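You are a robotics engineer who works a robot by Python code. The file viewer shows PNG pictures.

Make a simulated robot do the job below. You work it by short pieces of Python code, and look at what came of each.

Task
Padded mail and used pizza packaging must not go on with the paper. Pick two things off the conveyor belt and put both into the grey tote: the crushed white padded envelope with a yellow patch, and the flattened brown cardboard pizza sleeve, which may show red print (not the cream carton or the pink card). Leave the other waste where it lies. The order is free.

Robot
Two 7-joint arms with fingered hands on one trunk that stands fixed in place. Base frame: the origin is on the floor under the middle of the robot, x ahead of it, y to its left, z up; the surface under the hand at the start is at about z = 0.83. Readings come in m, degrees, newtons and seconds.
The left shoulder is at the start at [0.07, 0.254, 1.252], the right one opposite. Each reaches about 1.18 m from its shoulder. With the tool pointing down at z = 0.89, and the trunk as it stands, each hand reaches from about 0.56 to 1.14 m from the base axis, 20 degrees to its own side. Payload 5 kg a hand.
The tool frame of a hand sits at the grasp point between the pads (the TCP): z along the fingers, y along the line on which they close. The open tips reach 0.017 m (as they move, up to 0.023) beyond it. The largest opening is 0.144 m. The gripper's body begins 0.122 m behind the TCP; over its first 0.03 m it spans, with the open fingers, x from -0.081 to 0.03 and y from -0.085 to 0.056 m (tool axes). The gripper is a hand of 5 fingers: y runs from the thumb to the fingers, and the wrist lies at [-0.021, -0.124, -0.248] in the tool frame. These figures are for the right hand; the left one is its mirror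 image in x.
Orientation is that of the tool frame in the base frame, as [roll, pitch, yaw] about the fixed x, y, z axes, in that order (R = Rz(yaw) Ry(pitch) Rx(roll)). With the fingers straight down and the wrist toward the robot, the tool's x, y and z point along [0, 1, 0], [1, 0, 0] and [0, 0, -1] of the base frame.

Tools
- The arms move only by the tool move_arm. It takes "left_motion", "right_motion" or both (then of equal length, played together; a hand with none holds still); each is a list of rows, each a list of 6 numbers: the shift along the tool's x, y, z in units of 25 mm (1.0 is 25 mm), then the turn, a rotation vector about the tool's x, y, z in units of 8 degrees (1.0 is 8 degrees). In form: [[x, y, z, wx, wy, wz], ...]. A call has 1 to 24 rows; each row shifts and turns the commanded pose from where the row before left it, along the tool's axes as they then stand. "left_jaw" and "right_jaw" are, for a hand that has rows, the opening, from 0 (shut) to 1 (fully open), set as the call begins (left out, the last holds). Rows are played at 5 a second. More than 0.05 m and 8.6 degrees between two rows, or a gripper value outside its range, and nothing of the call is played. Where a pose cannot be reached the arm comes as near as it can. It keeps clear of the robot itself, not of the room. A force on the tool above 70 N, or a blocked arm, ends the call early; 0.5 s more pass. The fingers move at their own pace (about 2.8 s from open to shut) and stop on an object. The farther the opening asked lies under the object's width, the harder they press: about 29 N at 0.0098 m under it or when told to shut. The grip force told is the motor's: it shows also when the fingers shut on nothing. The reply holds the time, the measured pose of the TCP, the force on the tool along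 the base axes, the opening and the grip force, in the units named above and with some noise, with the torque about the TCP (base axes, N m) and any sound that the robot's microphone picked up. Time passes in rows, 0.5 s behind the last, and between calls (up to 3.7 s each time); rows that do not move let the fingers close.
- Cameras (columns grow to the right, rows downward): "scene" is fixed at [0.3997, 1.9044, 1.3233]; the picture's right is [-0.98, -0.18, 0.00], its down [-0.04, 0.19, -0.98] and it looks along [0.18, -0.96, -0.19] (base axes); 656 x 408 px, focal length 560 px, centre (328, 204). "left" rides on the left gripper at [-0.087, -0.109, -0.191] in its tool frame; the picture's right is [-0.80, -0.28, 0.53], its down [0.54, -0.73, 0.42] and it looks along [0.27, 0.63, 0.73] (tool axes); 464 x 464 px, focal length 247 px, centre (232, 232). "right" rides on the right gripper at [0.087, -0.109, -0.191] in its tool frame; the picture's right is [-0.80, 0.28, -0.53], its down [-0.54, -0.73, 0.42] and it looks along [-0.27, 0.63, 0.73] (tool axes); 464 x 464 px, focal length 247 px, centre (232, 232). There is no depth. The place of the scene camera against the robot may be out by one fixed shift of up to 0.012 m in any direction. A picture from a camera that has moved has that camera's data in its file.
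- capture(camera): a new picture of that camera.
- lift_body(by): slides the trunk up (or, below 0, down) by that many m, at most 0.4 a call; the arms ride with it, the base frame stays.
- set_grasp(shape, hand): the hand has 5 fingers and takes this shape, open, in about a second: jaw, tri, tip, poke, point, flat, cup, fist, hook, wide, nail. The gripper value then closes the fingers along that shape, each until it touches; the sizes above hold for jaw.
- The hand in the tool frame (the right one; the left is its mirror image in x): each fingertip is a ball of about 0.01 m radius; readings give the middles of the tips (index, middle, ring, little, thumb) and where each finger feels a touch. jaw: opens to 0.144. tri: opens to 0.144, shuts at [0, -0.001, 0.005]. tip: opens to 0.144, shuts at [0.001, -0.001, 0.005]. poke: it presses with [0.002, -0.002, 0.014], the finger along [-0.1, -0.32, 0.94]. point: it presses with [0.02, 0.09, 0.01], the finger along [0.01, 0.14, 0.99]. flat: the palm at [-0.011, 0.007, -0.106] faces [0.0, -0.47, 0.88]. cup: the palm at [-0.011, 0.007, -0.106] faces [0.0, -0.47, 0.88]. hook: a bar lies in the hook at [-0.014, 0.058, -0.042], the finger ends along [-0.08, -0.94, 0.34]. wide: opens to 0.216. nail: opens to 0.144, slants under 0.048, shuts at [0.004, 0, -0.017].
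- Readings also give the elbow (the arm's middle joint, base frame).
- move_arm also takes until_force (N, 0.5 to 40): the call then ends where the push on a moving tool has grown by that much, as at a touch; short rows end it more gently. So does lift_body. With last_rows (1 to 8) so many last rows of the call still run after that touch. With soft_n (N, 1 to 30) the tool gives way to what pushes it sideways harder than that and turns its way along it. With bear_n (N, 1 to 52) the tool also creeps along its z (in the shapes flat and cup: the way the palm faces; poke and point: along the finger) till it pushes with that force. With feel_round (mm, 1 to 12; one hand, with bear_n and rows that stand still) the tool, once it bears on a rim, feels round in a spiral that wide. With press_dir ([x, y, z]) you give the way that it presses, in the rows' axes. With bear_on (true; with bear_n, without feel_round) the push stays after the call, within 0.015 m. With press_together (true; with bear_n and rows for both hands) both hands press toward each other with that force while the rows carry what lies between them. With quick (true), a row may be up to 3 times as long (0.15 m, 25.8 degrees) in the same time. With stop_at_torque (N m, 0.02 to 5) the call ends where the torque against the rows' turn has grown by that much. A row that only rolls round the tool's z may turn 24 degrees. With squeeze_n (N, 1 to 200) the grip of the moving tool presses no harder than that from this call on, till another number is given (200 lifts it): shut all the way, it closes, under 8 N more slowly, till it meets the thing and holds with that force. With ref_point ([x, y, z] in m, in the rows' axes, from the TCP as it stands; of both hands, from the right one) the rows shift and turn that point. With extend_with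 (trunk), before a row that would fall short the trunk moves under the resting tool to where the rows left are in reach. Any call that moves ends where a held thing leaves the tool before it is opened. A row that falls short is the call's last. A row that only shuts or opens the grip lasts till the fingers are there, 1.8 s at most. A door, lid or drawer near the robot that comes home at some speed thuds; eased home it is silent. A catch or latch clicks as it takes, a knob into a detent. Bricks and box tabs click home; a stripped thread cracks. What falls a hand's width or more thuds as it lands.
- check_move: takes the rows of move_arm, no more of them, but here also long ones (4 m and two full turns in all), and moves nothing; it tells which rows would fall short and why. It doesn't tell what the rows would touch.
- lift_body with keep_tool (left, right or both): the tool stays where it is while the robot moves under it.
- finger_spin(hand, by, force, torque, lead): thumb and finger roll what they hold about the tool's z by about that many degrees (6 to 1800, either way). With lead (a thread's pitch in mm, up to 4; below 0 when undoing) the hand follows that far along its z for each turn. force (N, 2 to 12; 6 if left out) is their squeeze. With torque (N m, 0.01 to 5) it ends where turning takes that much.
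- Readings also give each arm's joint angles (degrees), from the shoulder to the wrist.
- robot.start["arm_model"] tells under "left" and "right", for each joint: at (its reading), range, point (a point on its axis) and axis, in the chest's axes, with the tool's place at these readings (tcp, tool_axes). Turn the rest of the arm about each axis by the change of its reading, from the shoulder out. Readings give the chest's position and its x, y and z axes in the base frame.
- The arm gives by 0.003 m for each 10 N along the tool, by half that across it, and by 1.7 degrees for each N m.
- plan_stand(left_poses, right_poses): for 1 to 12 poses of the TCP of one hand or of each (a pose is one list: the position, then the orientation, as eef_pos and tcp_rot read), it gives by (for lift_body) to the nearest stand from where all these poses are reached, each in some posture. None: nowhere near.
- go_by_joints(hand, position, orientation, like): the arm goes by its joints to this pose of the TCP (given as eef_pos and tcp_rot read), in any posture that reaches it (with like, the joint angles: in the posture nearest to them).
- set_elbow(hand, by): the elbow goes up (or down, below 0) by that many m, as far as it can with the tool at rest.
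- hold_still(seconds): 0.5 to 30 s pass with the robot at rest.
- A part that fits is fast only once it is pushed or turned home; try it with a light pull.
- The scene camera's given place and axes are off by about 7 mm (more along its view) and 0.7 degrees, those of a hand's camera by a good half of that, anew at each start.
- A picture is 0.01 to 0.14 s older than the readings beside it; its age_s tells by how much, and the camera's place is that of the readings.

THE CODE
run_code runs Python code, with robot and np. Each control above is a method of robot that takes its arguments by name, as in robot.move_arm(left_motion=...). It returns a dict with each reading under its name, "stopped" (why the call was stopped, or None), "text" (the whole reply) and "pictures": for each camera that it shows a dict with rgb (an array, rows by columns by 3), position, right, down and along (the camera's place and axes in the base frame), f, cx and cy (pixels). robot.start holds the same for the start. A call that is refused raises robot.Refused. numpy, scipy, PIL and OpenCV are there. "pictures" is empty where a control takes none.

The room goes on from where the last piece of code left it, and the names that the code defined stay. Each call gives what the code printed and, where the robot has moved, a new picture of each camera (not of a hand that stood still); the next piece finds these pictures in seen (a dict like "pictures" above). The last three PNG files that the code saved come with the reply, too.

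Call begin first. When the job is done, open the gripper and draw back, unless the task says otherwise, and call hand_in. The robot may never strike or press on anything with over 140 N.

Request:
begin()

```text
The code runs in /workdir/runs/start0.
clock: 0.0
left_eef_pos: [0.4757, 0.5325, 1.2761]
left_tcp_rot: [-179.9, 0.1, 90.0]
left_ft_force: [-0.9, 0.2, 0.8]
left_ft_torque: [-0.01, 0.0, 0.01]
left_gripper_width: 0.1438
left_grasp_force: 0.0
left_shape: jaw
left_fingertips: [[-0.0086, 0.0809, 0.0047], [0.0157, 0.0812, 0.0058], [0.0387, 0.0828, -0.0003], [0.0613, 0.0801, -0.0256], [0.0, -0.0828, 0.0027]]
left_joint angles: [13.1, 80.6, 37.2, 123.5, 89.8, -105.4, 28.6]
left_elbow: [0.1087, 0.7165, 1.2043]
right_eef_pos: [0.7919, 0.0433, 1.219]
right_tcp_rot: [-179.9, 0.1, 90.0]
right_ft_force: [0.3, -0.2, -0.1]
right_ft_torque: [0.01, 0.0, 0.01]
right_gripper_width: 0.1438
right_grasp_force: 0.1
right_shape: jaw
right_fingertips: [[0.009, 0.0807, 0.0047], [-0.0163, 0.0819, 0.0061], [-0.0388, 0.0833, 0.0001], [-0.0612, 0.0797, -0.0254], [-0.0001, -0.0834, 0.0038]]
right_joint angles: [101.3, 18.6, -77.8, 90.1, -114.5, 93.1, -111.8]
right_elbow: [0.5144, -0.37, 1.3488]
trunk travel left (down, up): [-0.35, 0.59]
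chest position: [0.0057, 0.0029, 1.2527]
chest axes: [[1.0, -0.0002, -0.0048], [0.0002, 1.0, -0.0025], [0.0048, 0.0025, 1.0]]
at 0 s; pictures: scene, right, left
```

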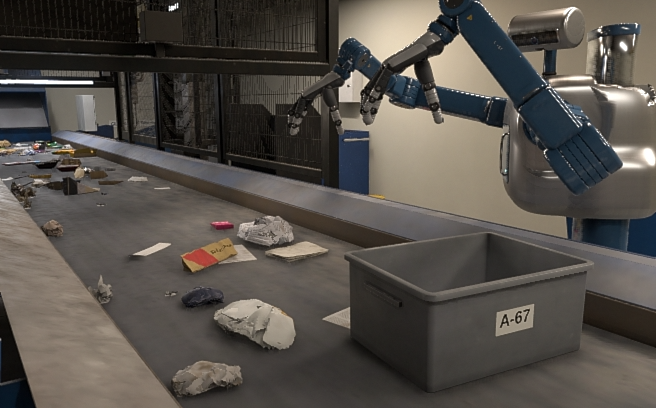

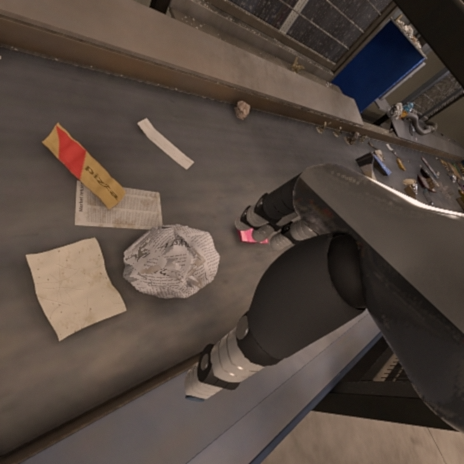

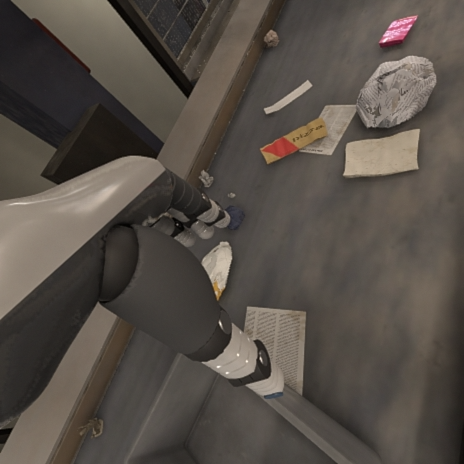

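```python
from PIL import Image
import json, os
print(robot.start.keys())
P=robot.start['pictures']
for k,v in P.items():
    print(k,{a:b for a,b in v.items() if a!='rgb'})
def save(img,name,scale=2,box=None):
    im=Image.fromarray(np.asarray(img).astype(np.uint8))
    if box: im=im.crop(box)
    im=im.resize((int(im.width*scale),int(im.height*scale)),Image.LANCZOS)
    im.save(name)
save(P['scene']['rgb'],'s0.png',3,(80,180,420,408))
save(P['left']['rgb'],'l0.png',2.5)
save(P['right']['rgb'],'r0.png',2.5)
print(robot.start['arm_model'])
print(os.getcwd())
```

```text
dict_keys(['stopped', 'text', 'clock', 'left_eef_pos', 'left_tcp_rot', 'left_ft_force', 'left_ft_torque', 'left_gripper_width', 'left_grasp_force', 'left_shape', 'left_fingertips', 'left_joint angles', 'left_elbow', 'right_eef_pos', 'right_tcp_rot', 'right_ft_force', 'right_ft_torque', 'right_gripper_width', 'right_grasp_force', 'right_shape', 'right_fingertips', 'right_joint angles', 'right_elbow', 'trunk travel left (down, up)', 'chest position', 'chest axes', 'pictures', 'arm_model'])
scene {'position': array([0.3997, 1.9044, 1.3233]), 'right': array([-0.9828, -0.1846,  0.    ]), 'down': array([-0.0358,  0.1908, -0.981 ]), 'along': array([ 0.1811, -0.9641, -0.1942]), 'f': 560.5, 'cx': 328.0, 'cy': 204.0, 'age_s': 0.068}
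right {'position': array([0.6825, 0.1303, 1.4105]), 'right': array([ 0.284 , -0.7953,  0.5357]), 'down': array([-0.7251, -0.5437, -0.4227]), 'along': array([ 0.6273, -0.2683, -0.731 ]), 'f': 247.4, 'cx': 232.0, 'cy': 232.0, 'age_s': 0.027}
left {'position': array([0.368 , 0.4447, 1.4673]), 'right': array([-0.2859, -0.7974, -0.5314]), 'down': array([-0.7255,  0.5424, -0.4236]), 'along': array([ 0.626 ,  0.2644, -0.7336]), 'f': 247.4, 'cx': 232.0, 'cy': 232.0, 'age_s': 0.044}
{'left': {'at': [13.14, 80.58, 37.21, 123.55, 89.76, -105.44, 28.61], 'range': [[-66.0, 170.0], [-23.0, 147.0], [-147.0, 147.0], [2.0, 144.0], [-164.0, 164.0], [-115.0, 115.0], [-172.0, 172.0]], 'point': [[0.0639, 0.1685, 0.0012], [0.0639, 0.2506, 0.0014], [0.0693, 0.3891, -0.0206], [0.1041, 0.7159, -0.045], [0.188, 0.6825, 0.0654], [0.3376, 0.546, 0.2782], [0.371, 0.5462, 0.2346]], 'axis': [[0.0, -1.0, -0.0025], [0.9727, -0.0006, 0.2321], [-0.038, -0.9869, 0.1567], [0.7706, -0.1287, -0.6242], [-0.5093, 0.4645, -0.7245], [-0.38, -0.8767, -0.295], [-0.6087, -0.0032, 0.7934]], 'slides': [False, False, False, False, False, False, False], 'tcp': [0.464, 0.5257, 0.031], 'tool_axes': [[0.0001, 1.0, 0.004], [1.0, -0.0001, 0.0086], [0.0086, 0.004, -1.0]]}, 'right': {'at': [101.32, 18.64, -77.77, 90.14, -114.46, 93.11, -111.78], 'range': [[-66.0, 170.0], [-23.0, 147.0], [-147.0, 147.0], [2.0, 144.0], [-164.0, 164.0], [-115.0, 115.0], [-172.0, 172.0]], 'point': [[0.0639, -0.1748, 0.0003], [0.0639, -0.2569, 0.0001], [0.1943, -0.3018, 0.0267], [0.5076, -0.3741, 0.0985], [0.5764, -0.2573, 0.1428], [0.6531, 0.0148, 0.2228], [0.6865, 0.015, 0.1791]], 'axis': [[0.0, -1.0, -0.0025], [0.201, 0.0025, -0.9796], [0.9282, -0.3201, 0.1897], [-0.2628, -0.2032, 0.9432], [0.2611, 0.9261, 0.2722], [-0.7367, 0.3734, -0.5638], [0.6087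, 0.0031, -0.7934]], 'slides': [False, False, False, False, False, False, False], 'tcp': [0.7795, 0.0371, -0.0243], 'tool_axes': [[0.0002, 1.0, 0.004], [1.0, -0.0002, 0.0087], [0.0087, 0.004, -1.0]]}}
/workdir/runs/start0
at 0 s; pictures: s0.png, l0.png, r0.png
```

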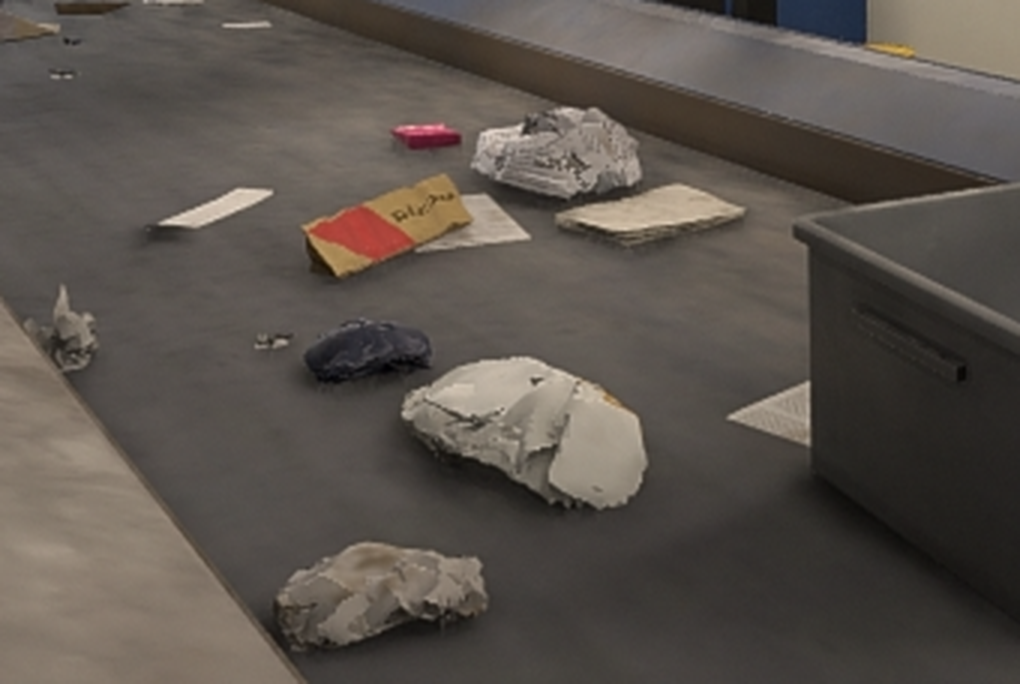

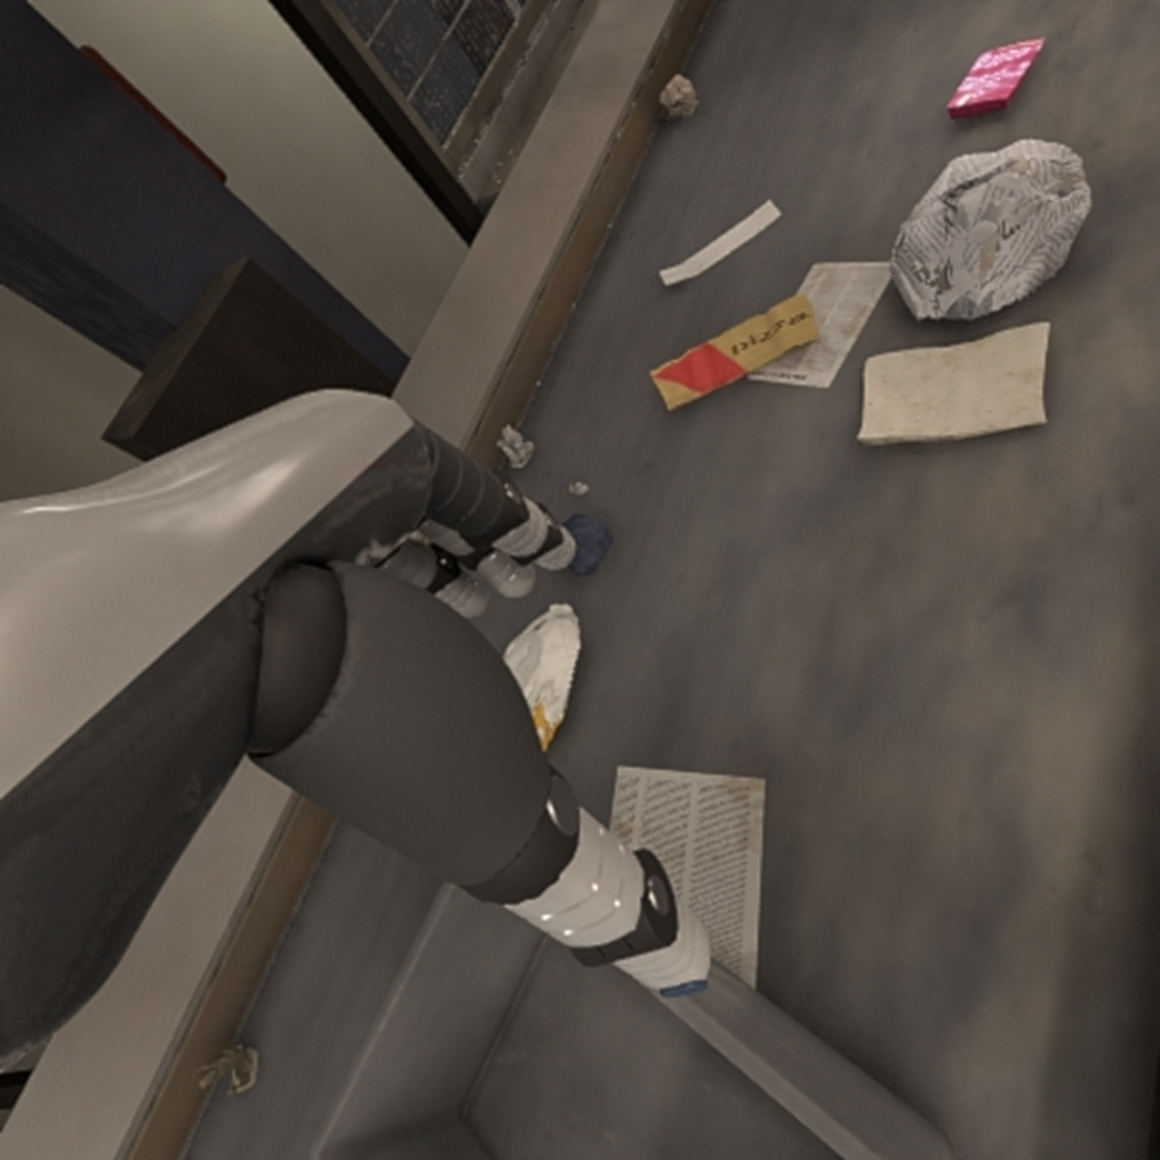

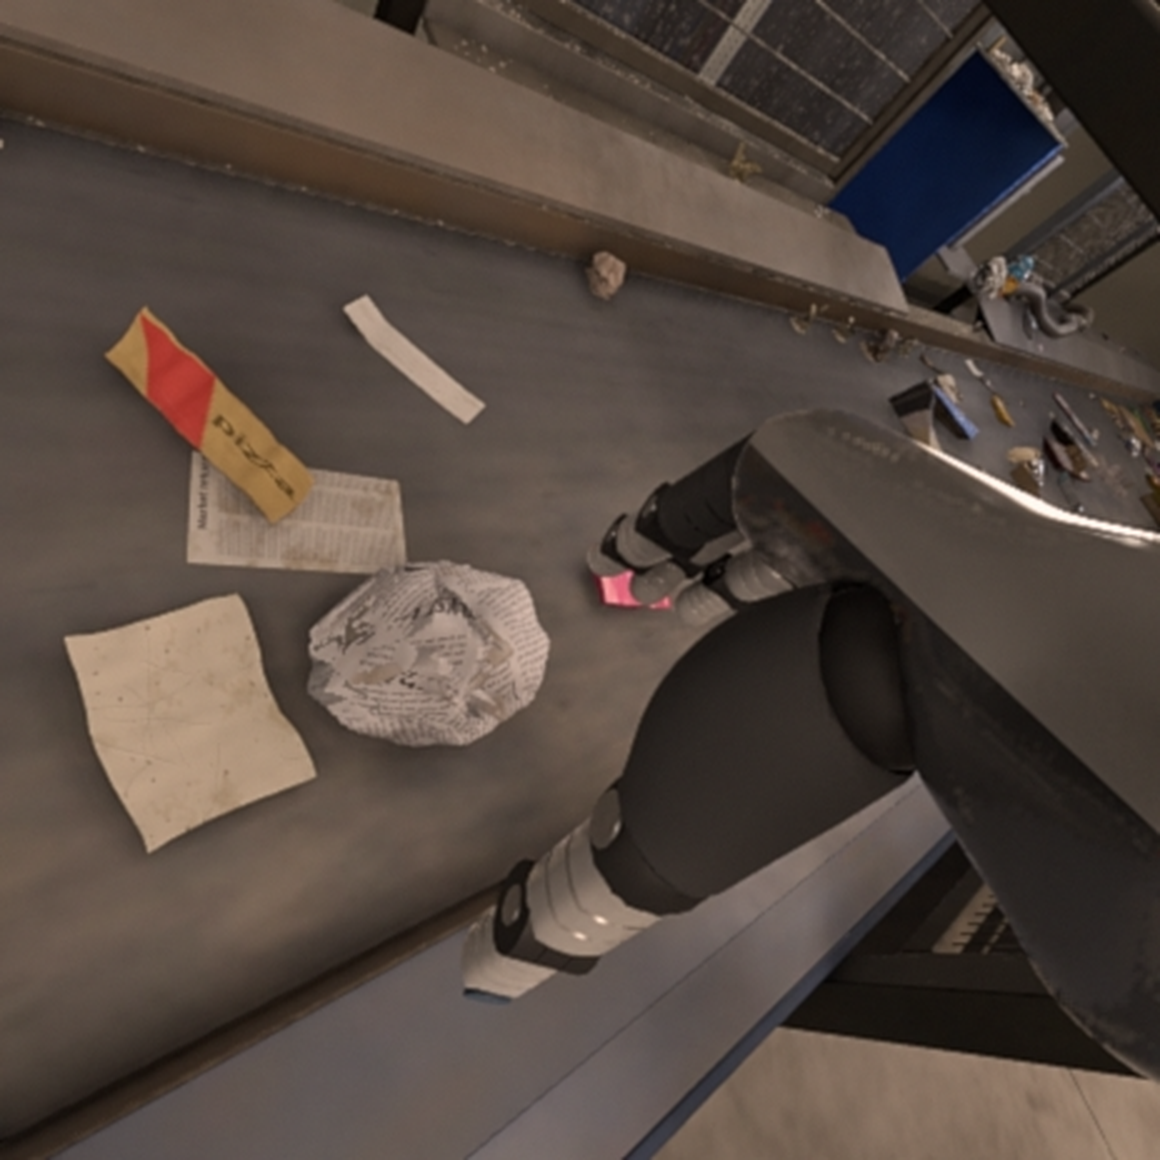

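```python
def ray(c,u,v):
    d=np.array(c['along'])+np.array(c['right'])*(u-c['cx'])/c['f']+np.array(c['down'])*(v-c['cy'])/c['f']
    return np.array(c['position']),d/np.linalg.norm(d)
def onz(c,u,v,z):
    p,d=ray(c,u,v); return p+d*(z-p[2])/d[2]
def tri(obs):
    A=np.zeros((3,3));b=np.zeros(3);rs=[]
    for c,u,v in obs:
        p,d=ray(c,u,v);M=np.eye(3)-np.outer(d,d);A+=M;b+=M@p;rs.append((p,M))
    x=np.linalg.solve(A,b)
    return x.round(4),[round(float(np.linalg.norm(M@(x-p))),4) for p,M in rs]
def proj(c,X):
    d=np.array(X)-c['position']; z=d@c['along']
    return np.array([c['cx']+c['f']*(d@c['right'])/z,c['cy']+c['f']*(d@c['down'])/z])
S,L,Rr=P['scene'],P['left'],P['right']
s=lambda u,v:(S,80+u/3,180+v/3)
l=lambda u,v:(L,u/2.5,v/2.5)
r=lambda u,v:(Rr,u/2.5,v/2.5)
print('sleeve far-left',tri([s(337,277),l(669,410),r(106,355)]))
print('sleeve far-right',tri([s(303,228),l(651,372),r(146,307)]))
print('sleeve near-left',tri([s(473,220),l(819,337),r(273,523)]))
print('sleeve near-right',tri([s(446,174),l(805,294),r(314,478)]))
print('news corner',tri([s(530,238),l(829,387),r(188,562)]))
print('news corner2',tri([l(815,263),r(399,481)]))
print('cream',tri([s(628,236),l(859,439),r(65,637)]), tri([s(745,209),l(1046,422),r(149,851)]))
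print('strip',tri([s(160,224),l(660,272),r(366,295)]))
print('paper corner',tri([s(728,417),l(618,767)]))
print('yellow',tri([s(612,400),l(542,725)]))
for nm,(u,v) in dict(a=(345,255),b=(431,297),c=(594,263),d=(489,233)).items():
    print(nm,[onz(S,u,v,z).round(3) for z in (0.98,1.0,1.03)])
for nm,(u,v) in dict(a=(351,338),b=(430,393),c=(580,348)).items():
    print(nm,onz(S,u,v,0.83).round(3))
for uv in [(402,410),(600,508),(648,460),(520,357)]:
    print(uv,onz(*s(*uv),0.83).round(3),onz(*s(*uv),0.86).round(3))
```

```text
sleeve far-left (array([1.0813, 0.4476, 0.8227]), [0.0122, 0.0106, 0.0032])
sleeve far-right (array([1.1192, 0.4382, 0.8686]), [0.0138, 0.0109, 0.004])
sleeve near-left (array([1.02  , 0.2357, 0.8227]), [0.0129, 0.0114, 0.0032])
sleeve near-right (array([1.054 , 0.2249, 0.8707]), [0.0143, 0.0095, 0.0066])
news corner (array([0.9446, 0.2688, 0.815 ]), [0.0113, 0.0102, 0.0032])
news corner2 (array([1.1448, 0.167 , 0.8382]), [0.0014, 0.0014])
cream (array([0.8348, 0.2907, 0.8305]), [0.0137, 0.0118, 0.0039]) (array([0.734 , 0.1501, 0.8213]), [0.0077, 0.0084, 0.0021])
strip (array([1.3439, 0.3297, 0.8411]), [0.0287, 0.0161, 0.0126])
paper corner (array([0.6419, 0.7186, 0.8184]), [0.0077, 0.0077])
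yellow (array([0.7188, 0.7794, 0.8534]), [0.0107, 0.0107])
a [array([0.579, 0.751, 0.98 ]), array([0.569, 0.818, 1.   ]), array([0.553, 0.919, 1.03 ])]
b [array([0.394, 0.975, 0.98 ]), array([0.395, 1.029, 1.   ]), array([0.395, 1.11 , 1.03 ])]
c [array([0.066, 0.714, 0.98 ]), array([0.086, 0.783, 1.   ]), array([0.115, 0.887, 1.03 ])]
d [array([0.255, 0.493, 0.98 ]), array([0.264, 0.575, 1.   ]), array([0.276, 0.698, 1.03 ])]
a [0.552 0.839 0.83 ]
b [0.39  1.027 0.83 ]
c [0.101 0.801 0.83 ]
(402, 410) [0.871 0.785 0.83 ] [0.842 0.853 0.86 ]
(600, 508) [0.681 0.916 0.83 ] [0.664 0.976 0.86 ]
(648, 460) [0.668 0.838 0.83 ] [0.652 0.902 0.86 ]
(520, 357) [0.818 0.663 0.83 ] [0.793 0.738 0.86 ]
at 0 s; pictures: none, as the robot has not moved
```

```python
from scipy.spatial.transform import Rotation as Rot
last=dict(robot.start)
def upd(o):
    global last
    for k,v in o.items():
        if k!='pictures': last[k]=v
    return o
def pose(h):
    return np.array(last[h+'_eef_pos'],float),Rot.from_euler('xyz',last[h+'_tcp_rot'],degrees=True)
def down(yaw=0,tilt=0,side=0):
    # yaw: heading of tool y (thumb->fingers); tilt: fingers swing forward (about tool x); side: about tool y
    R0=Rot.from_matrix(np.array([[0,1,0],[1,0,0],[0,0,-1]]).T)
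    return Rot.from_euler('z',yaw,degrees=True)*R0*Rot.from_euler('x',-tilt,degrees=True)*Rot.from_euler('y',side,degrees=True)
def rows_to(p0,R0,p1,R1,step=0.03,ang=6,n=None):
    p1=np.array(p1,float)
    rv=(R0.inv()*R1).as_rotvec()
    if n is None: n=max(1,int(np.ceil(max(np.linalg.norm(p1-p0)/step,np.degrees(np.linalg.norm(rv))/ang))))
    rows=[];R=R0
    for i in range(n):
        d=R.inv().apply((p1-p0)/n)
        rows.append(list(d/0.025)+list(np.degrees(rv/n)/8))
        R=R*Rot.from_rotvec(rv/n)
    return [[float(x) for x in r_] for r_ in rows]
def st(h):
    print(h,'pos',np.round(last[h+'_eef_pos'],4),'rot',last[h+'_tcp_rot'],'F',last[h+'_ft_force'],'T',last[h+'_ft_torque'],'w',last[h+'_gripper_width'],'g',last[h+'_grasp_force'],'\n  q',last[h+'_joint angles'],'elbow',last[h+'_elbow'],'stopped',last['stopped'],'t',last['clock'])
def goto(h,p,R=None,step=0.03,ang=6,jaw=None,**kw):
    p0,R0=pose(h)
    if R is None: R=R0
    rows=rows_to(p0,R0,p,R,step,ang)
    o=None
    for i in range(0,len(rows),24):
        a={h+'_motion':rows[i:i+24]}
        if jaw is not None: a[h+'_jaw']=jaw
        o=upd(robot.move_arm(**a,**kw))
        if o['stopped']: break
    st(h)
    return o
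def chk(h,p,R,step=0.06):
    p0,R0=pose(h)
    rows=rows_to(p0,R0,p,R,n=10)
    o=robot.check_move(**{h+'_motion':rows}); print(o['text'])
print(down(0,20).apply([0,0,1]), down(30).as_euler('xyz',degrees=True))
chk('left',[0.60,0.92,1.2],down(35))
```

```text
[ 0.34202014  0.         -0.93969262] [180.   0. 120.]
every row is in reach
left fingertips at the last pose, as now bent (base frame): [[0.671, 0.958, 1.197], [0.657, 0.979, 1.196], [0.645, 0.998, 1.202], [0.63, 1.014, 1.228], [0.531, 0.871, 1.198]]
at 0 s; pictures: scene
```

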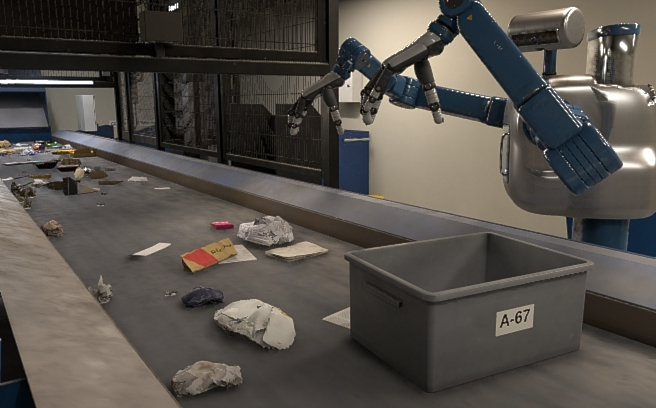

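```python
o=goto('left',[0.62,0.92,1.18],down(45))
V={}
V['e1']=o['pictures']['left']
save(V['e1']['rgb'],'e1.png',2.5)
```

```text
left pos [0.6193 0.9179 1.1817] rot [179.8, 0.4, 135.1] F [-0.9, 0.2, -0.1] T [-0.01, 0.03, -0.05] w 0.1439 g 0.1 
  q [-2.8, 98.5, 15.6, 75.4, 75.4, -72.3, 33.3] elbow [0.1085, 0.7164, 1.3261] stopped None t 4.3
Traceback (most recent call last):
  File "code4", line 4, in <module>
    V['e1']=o['pictures']['left']
            ~~~~~~~~~~~~~^^^^^^^^
KeyError: 'left'
at 4 s; pictures: scene, left
```

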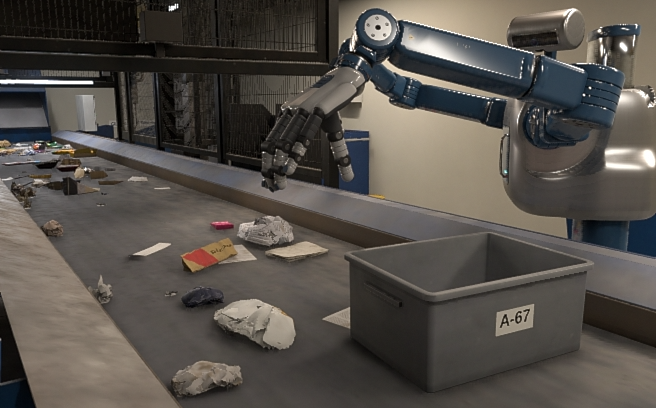

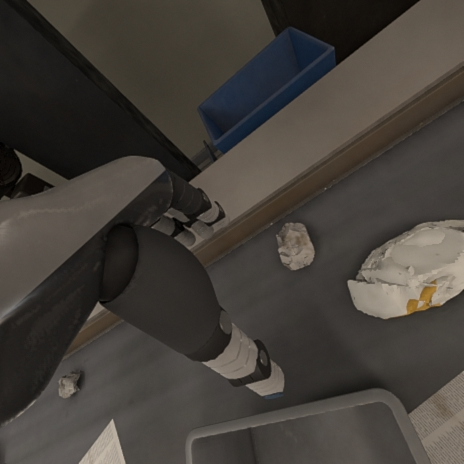

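```python
V={'e1':seen['left']}
def cap(c,name,scale=2.5):
    o=robot.capture(camera=c); V[name]=o['pictures'][c]; 
    if scale: save(V[name]['rgb'],name+'.png',scale)
    return V[name]
goto('left',[0.68,0.92,1.12],down(25))
cap('left','e2')
goto('left',[0.80,0.92,1.08],down(10))
cap('left','e3')
```

```text
left pos [0.6791 0.9196 1.1211] rot [-179.8, -0.2, 114.8] F [-0.1, 0.7, 0.3] T [0.01, -0.01, 0.04] w 0.1439 g 0.1 
  q [-26.5, 104.8, 22.9, 63.6, 100.0, -55.0, 5.9] elbow [0.1599, 0.7025, 1.3523] stopped None t 5.7
left pos [0.7939 0.9201 1.081 ] rot [180.0, -0.3, 100.5] F [-0.4, -0.5, 0.2] T [0.02, 0.0, 0.02] w 0.1439 g 0.0 
  q [-62.9, 126.3, 19.0, 27.5, 161.3, -52.5, -36.7] elbow [0.3394, 0.6245, 1.3503] stopped None t 8.2
at 8 s; pictures: scene, left, e2.png, e3.png
```

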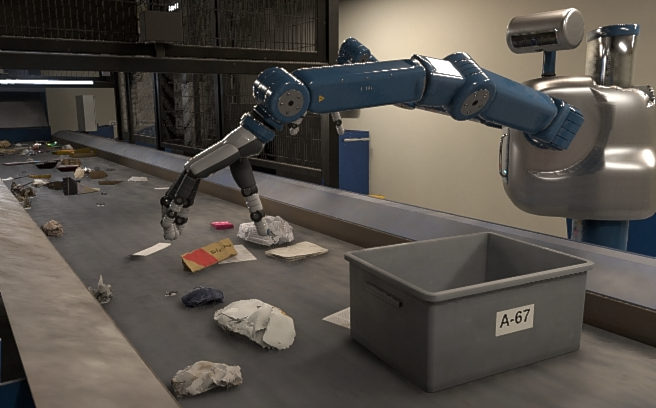

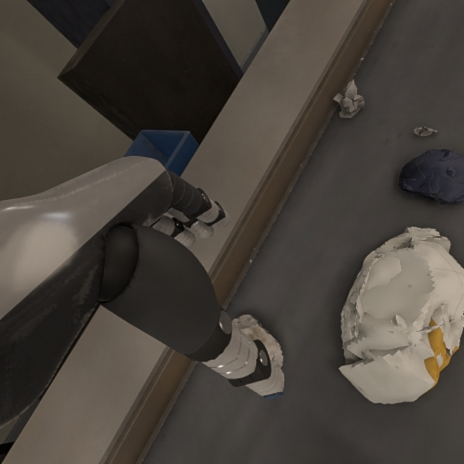

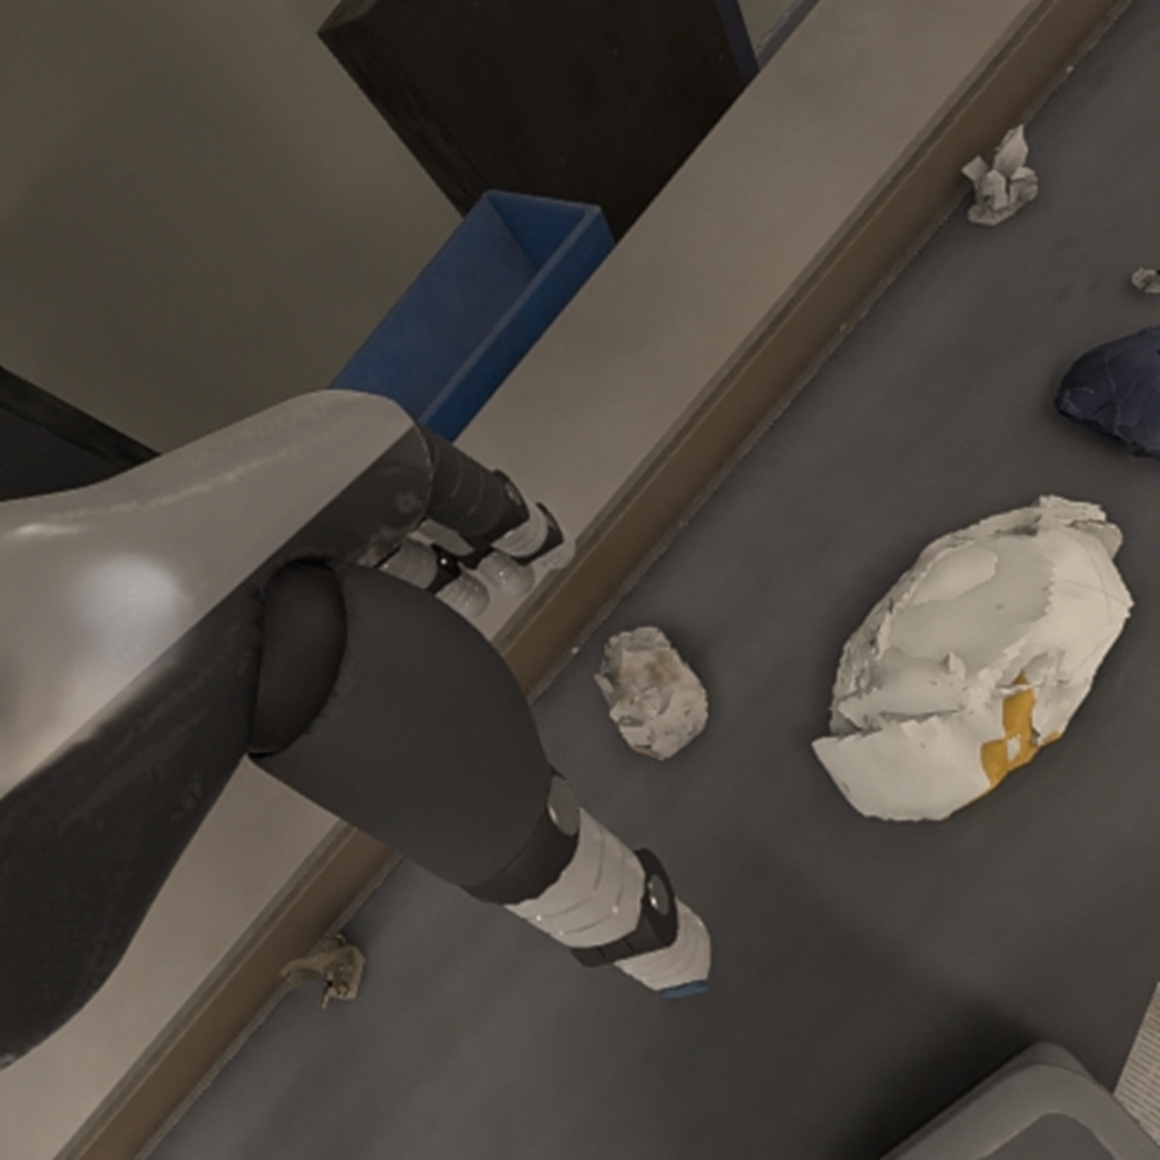

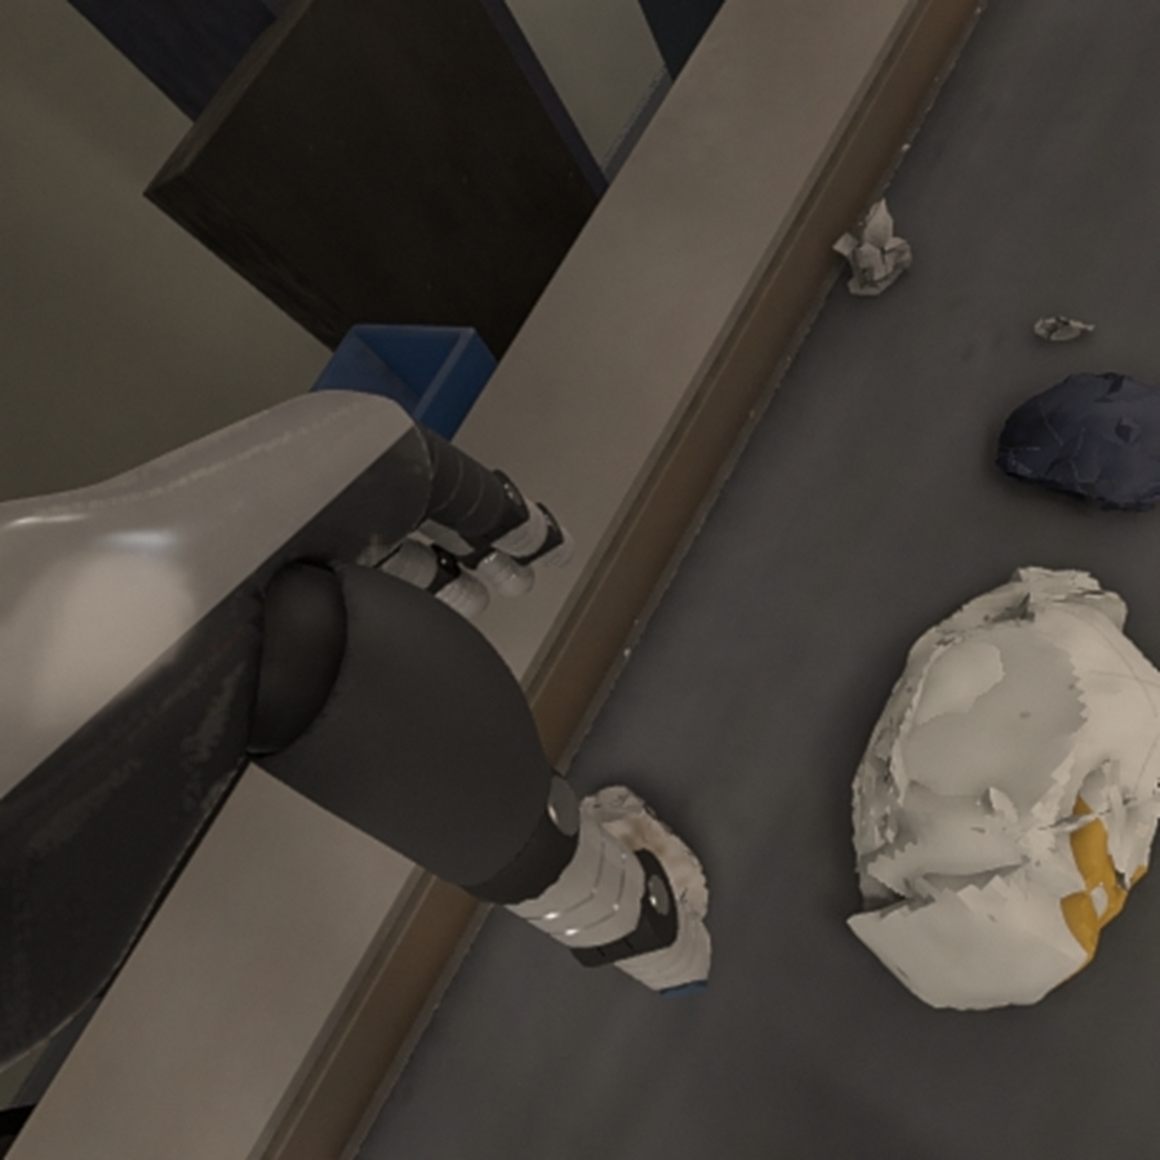

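```python
import cv2
from PIL import ImageDraw
def ortho(c,x0,x1,y0,y1,z,res=0.0005,grid=0.05):
    # picture: up = +x, left = +y
    xs=np.arange(x1,x0,-res);ys=np.arange(y1,y0,-res)
    X,Y=np.meshgrid(xs,ys,indexing='ij')
    D=np.stack([X,Y,np.full_like(X,z)],-1)-c['position']
    zz=D@c['along']
    u=c['cx']+c['f']*(D@c['right'])/zz-0.5;v=c['cy']+c['f']*(D@c['down'])/zz-0.5
    im=Image.fromarray(cv2.remap(np.asarray(c['rgb']).astype(np.uint8),u.astype(np.float32),v.astype(np.float32),cv2.INTER_CUBIC))
    d=ImageDraw.Draw(im)
    for x in np.arange(np.ceil(x0/grid)*grid,x1,grid):
        d.line([(0,(x1-x)/res),(im.width,(x1-x)/res)],fill=(0,200,255));d.text((2,(x1-x)/res),'%.2f'%x,fill=(255,255,0))
    for y in np.arange(np.ceil(y0/grid)*grid,y1,grid):
        d.line([((y1-y)/res,0),((y1-y)/res,im.height)],fill=(0,200,255));d.text(((y1-y)/res+2,2),'%.2f'%y,fill=(255,255,0))
    return im
def hcat(ims,name):
    W=sum(i.width for i in ims);H=max(i.height for i in ims);o=Image.new('RGB',(W,H));x=0
    for i in ims:o.paste(i,(x,0));x+=i.width
    o.save(name)
e=lambda n,u,v:(V[n],u/2.5,v/2.5)
for nm,a,b in [('tipcorner',(812,744),(847,921)),('spot',(1000,606),(1025,714)),('yellowtop',(1021,673),(1081,797)),('white in yellow',(1014,747),(1098,899)),('far',(1043,496),(1019,569)),('flap',(952,655),(990,789)),('yellow end',(1062,735),(1148,868)),('speck',(576,650),(627,652)),('flap2',(925,716),(997,876))]:
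    print(nm,tri([e('e2',*a),e('e3',*b)]))
print(tri([e('e2',812,744),e('e3',847,921),(V['e1'],347.5,281.5)]))
print(tri([e('e2',1014,747),e('e3',1098,899),(V['e1'],421,303)]))
hcat([ortho(V[n],0.6,0.98,0.65,1.0,0.855,0.0007) for n in ('e1','e2','e3')],'o.png')
save(V['e1']['rgb'],'e1.png',5,(300,180,464,360))
```

```text
tipcorner (array([0.7245, 0.8984, 0.8621]), [0.0003, 0.0003])
spot (array([0.7971, 0.7731, 0.8863]), [0.0001, 0.0001])
yellowtop (array([0.7541, 0.7707, 0.8854]), [0.0007, 0.0007])
white in yellow (array([0.7137, 0.7836, 0.8751]), [0.0005, 0.0005])
far (array([0.8885, 0.7314, 0.8504]), [0.0004, 0.0004])
flap (array([0.7656, 0.8039, 0.8959]), [0.0001, 0.0001])
yellow end (array([0.7222, 0.7583, 0.8621]), [0.0, 0.0])
speck (array([0.5856, 0.7273, 1.4379]), [0.0231, 0.0231])
flap2 (array([0.7275, 0.8208, 0.9071]), [0.0027, 0.0027])
(array([0.7247, 0.8993, 0.8584]), [0.0007, 0.0005, 0.0008])
(array([0.7136, 0.7836, 0.8764]), [0.0005, 0.0005, 0.0003])
at 8 s; pictures: o.png, e1.png
```

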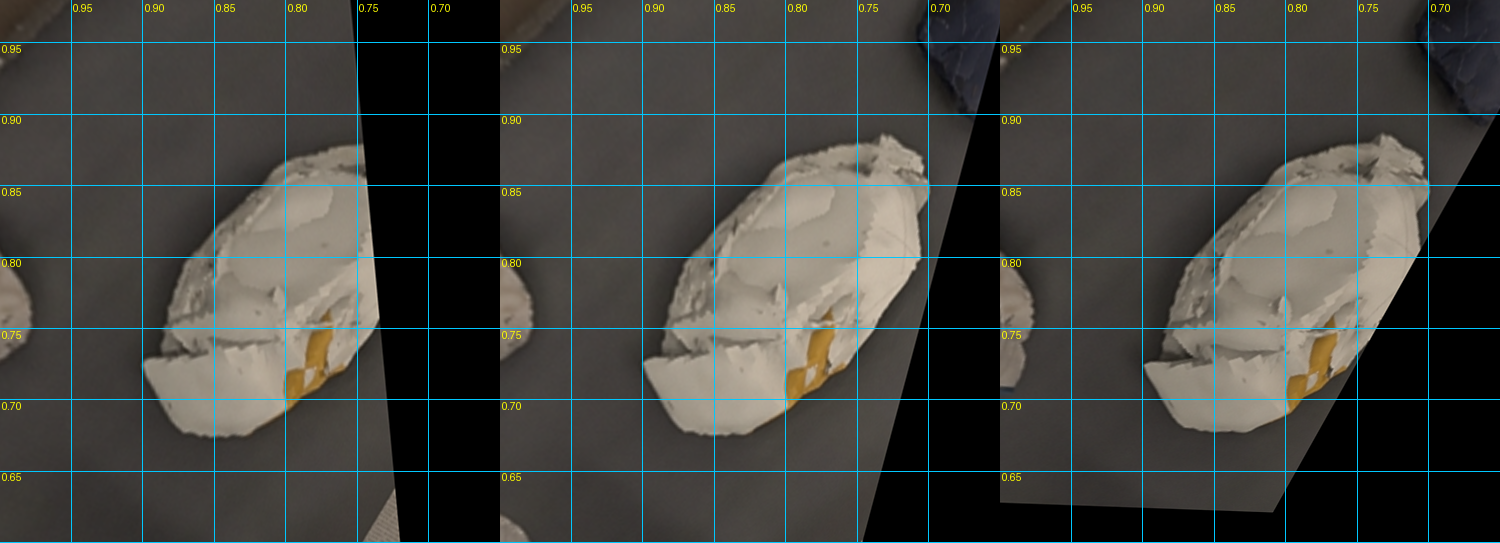

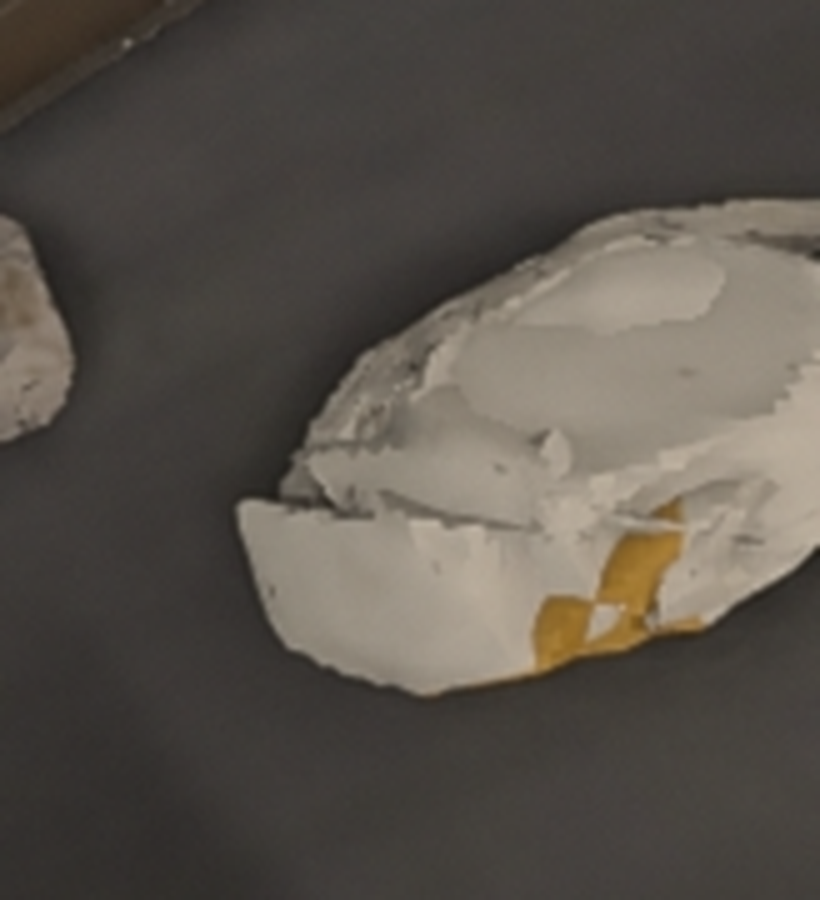

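```python
goto('left',[0.70,0.86,1.12],down(40))
cap('left','e4',0)
goto('left',[0.62,0.72,1.12],down(48,15))
cap('left','e5')
def ortho2(c,cen,head,z,half=0.17,res=0.0007,grid=0.025):
    a=np.radians(head);f=np.array([np.cos(a),np.sin(a)]);lf=np.array([-np.sin(a),np.cos(a)])
    t=np.arange(half,-half,-res)
    A,B=np.meshgrid(t,t,indexing='ij')
    X=cen[0]+A*f[0]+B*lf[0];Y=cen[1]+A*f[1]+B*lf[1]
    D=np.stack([X,Y,np.full_like(X,z)],-1)-c['position'];zz=D@c['along']
    u=c['cx']+c['f']*(D@c['right'])/zz-0.5;v=c['cy']+c['f']*(D@c['down'])/zz-0.5
    im=Image.fromarray(cv2.remap(np.asarray(c['rgb']).astype(np.uint8),u.astype(np.float32),v.astype(np.float32),cv2.INTER_CUBIC))
    d=ImageDraw.Draw(im,'RGBA')
    for k in range(-int(half/grid),int(half/grid)+1):
        q=(half-k*grid)/res;col=(255,0,0,160) if k==0 else (0,200,255,80)
        d.line([(0,q),(im.width,q)],fill=col);d.line([(q,0),(q,im.height)],fill=col)
        d.text((2,q),'%d'%round(k*grid*1000),fill=(255,255,0));d.text((q+2,2),'%d'%round(k*grid*1000),fill=(255,255,0))
    return im
hcat([ortho2(V[n],(0.78,0.80),48,0.85) for n in ('e2','e4','e5')],'o.png')
```

```text
left pos [0.7034 0.8565 1.1193] rot [-179.7, 0.3, 130.0] F [0.8, -0.5, -0.3] T [-0.02, -0.02, -0.01] w 0.1439 g 0.1 
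  q [-23.9, 133.8, -18.3, 75.2, 130.3, -30.5, 26.1] elbow [0.2303, 0.6031, 1.5248] stopped None t 10.7
left pos [0.6172 0.7238 1.1179] rot [164.9, -0.2, 138.2] F [0.4, -0.1, 0.7] T [0.01, 0.01, -0.03] w 0.1438 g 0.1 
  q [-1.4, 134.8, -24.0, 116.4, 55.9, -41.4, 104.7] elbow [0.1109, 0.5958, 1.5689] stopped None t 13.3
at 13 s; pictures: scene, left, e5.png, o.png
```

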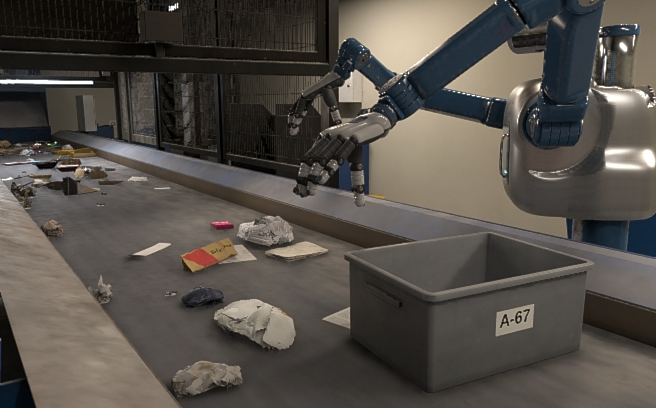

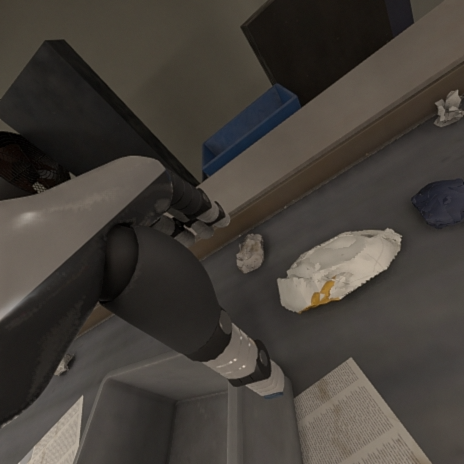

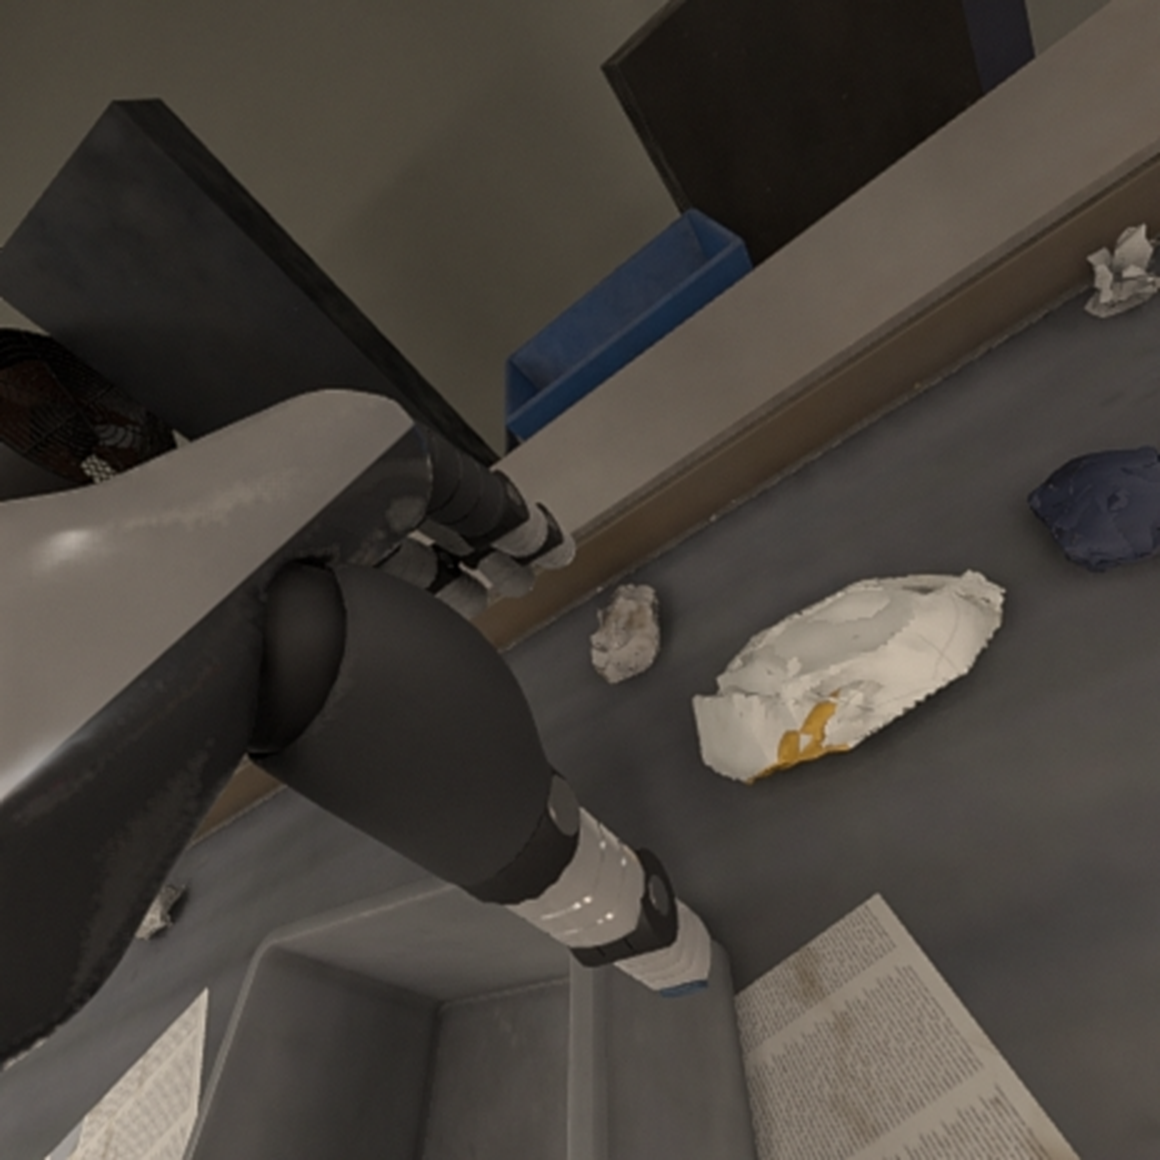

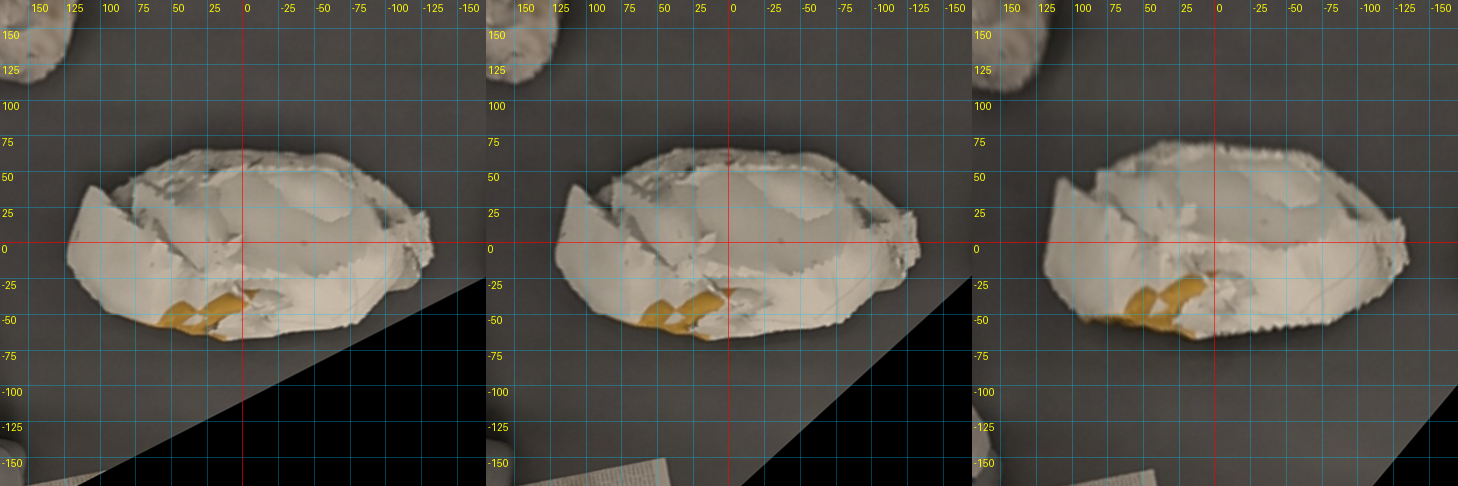

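```python
print(tri([e('e5',877,893),l(618,767)]))
cen=np.array([0.78,0.80]);a=np.radians(48);fw=np.array([np.cos(a),np.sin(a)]);lf=np.array([-np.sin(a),np.cos(a)])
g=cen-0.005*lf
goto('left',[g[0],g[1],1.10],down(48))
goto('left',[g[0],g[1],1.0],down(48))
o=upd(robot.set_grasp(shape='wide',hand='left'));print(o['left_gripper_width'],o['left_fingertips'])
Z=[[0]*6]
for j in (0.58,0.8):
    o=upd(robot.move_arm(left_motion=Z*6,left_jaw=j));print(j,o['left_gripper_width'],o['left_fingertips'])
st('left');print(o['text'])
```

```text
(array([0.6445, 0.7167, 0.8317]), [0.0022, 0.0022])
left pos [0.7873 0.7956 1.0991] rot [179.8, 0.1, 138.0] F [-0.7, 0.0, 0.8] T [-0.01, 0.03, 0.04] w 0.1438 g 0.1 
  q [-35.8, 129.6, 6.2, 71.9, 101.8, -43.9, 55.4] elbow [0.2725, 0.6118, 1.47] stopped None t 15.8
left pos [0.7832 0.7978 1.0004] rot [-179.9, -0.1, 137.9] F [0.8, 0.2, 0.4] T [-0.01, 0.03, -0.02] w 0.1438 g 0.2 
  q [-42.9, 129.1, 4.3, 73.7, 97.5, -35.9, 62.7] elbow [0.2981, 0.6156, 1.4428] stopped None t 17.8
0.2141 [[-0.0092, 0.1174, -0.0228], [0.0155, 0.1162, -0.0226], [0.0393, 0.1181, -0.0267], [0.0639, 0.1059, -0.0486], [0.001, -0.1189, -0.0219]]
0.58 0.129 [[-0.0082, 0.0666, 0.0094], [0.0151, 0.0736, 0.0059], [0.0387, 0.0728, 0.0006], [0.0607, 0.0726, -0.0234], [0.0007, -0.0738, 0.0034]]
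0.8 0.1731 [[-0.0092, 0.0966, -0.0043], [0.0157, 0.0973, -0.0033], [0.0388, 0.0971, -0.0091], [0.0611, 0.09, -0.0331], [0.0002, -0.0968, -0.0059]]
left pos [0.7833 0.7977 1.0004] rot [-179.8, -0.1, 137.9] F [1.5, 0.0, 0.3] T [0.0, 0.01, 0.02] w 0.1731 g 0.0 
  q [-42.9, 129.1, 4.3, 73.7, 97.5, -35.9, 62.7] elbow [0.2981, 0.6156, 1.4428] stopped None t 25.0
clock: 25.0
left_eef_pos: [0.7833, 0.7977, 1.0004]
left_tcp_rot: [-179.8, -0.1, 137.9]
left_ft_force: [1.5, 0.0, 0.3]
left_mean force: [0.04, 0.15, 0.01]
left_ft_torque: [0.0, 0.01, 0.02]
left_gripper_width: 0.1731
left_grasp_force: 0.0
left_shape: wide
left_fingertips: [[-0.0092, 0.0966, -0.0043], [0.0157, 0.0973, -0.0033], [0.0388, 0.0971, -0.0091], [0.0611, 0.09, -0.0331], [0.0002, -0.0968, -0.0059]]
left_joint angles: [-42.9, 129.1, 4.3, 73.7, 97.5, -35.9, 62.7]
left_elbow: [0.2981, 0.6156, 1.4428]
right_eef_pos: [0.7914, 0.0433, 1.2207]
right_tcp_rot: [-179.9, 0.1, 90.0]
right_ft_force: [0.4, -0.1, -0.6]
right_mean force: [0.01, -0.22, -0.06]
right_ft_torque: [0.01, 0.02, -0.01]
right_gripper_width: 0.1438
right_grasp_force: 0.0
right_shape: jaw
right_fingertips: [[0.009, 0.0807, 0.0047], [-0.0163, 0.0819, 0.0061], [-0.0388, 0.0833, 0.0001], [-0.0612, 0.0797, -0.0254], [-0.0001, -0.0834, 0.0038]]
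right_joint angles: [101.7, 18.6, -77.6, 90.1, -114.1, 93.4, -111.9]
right_elbow: [0.5138, -0.3686, 1.3488]
left joints allow a turn about the tool's z of: [70.0, -70.0]
trunk travel left (down, up): [-0.346, 0.594]
chest position: [0.0075, 0.004, 1.2482]
chest axes: [[1.0, 0.0, -0.0061], [0.0, 1.0, -0.0028], [0.0061, 0.0028, 1.0]]
at 25 s; pictures: scene, left
```

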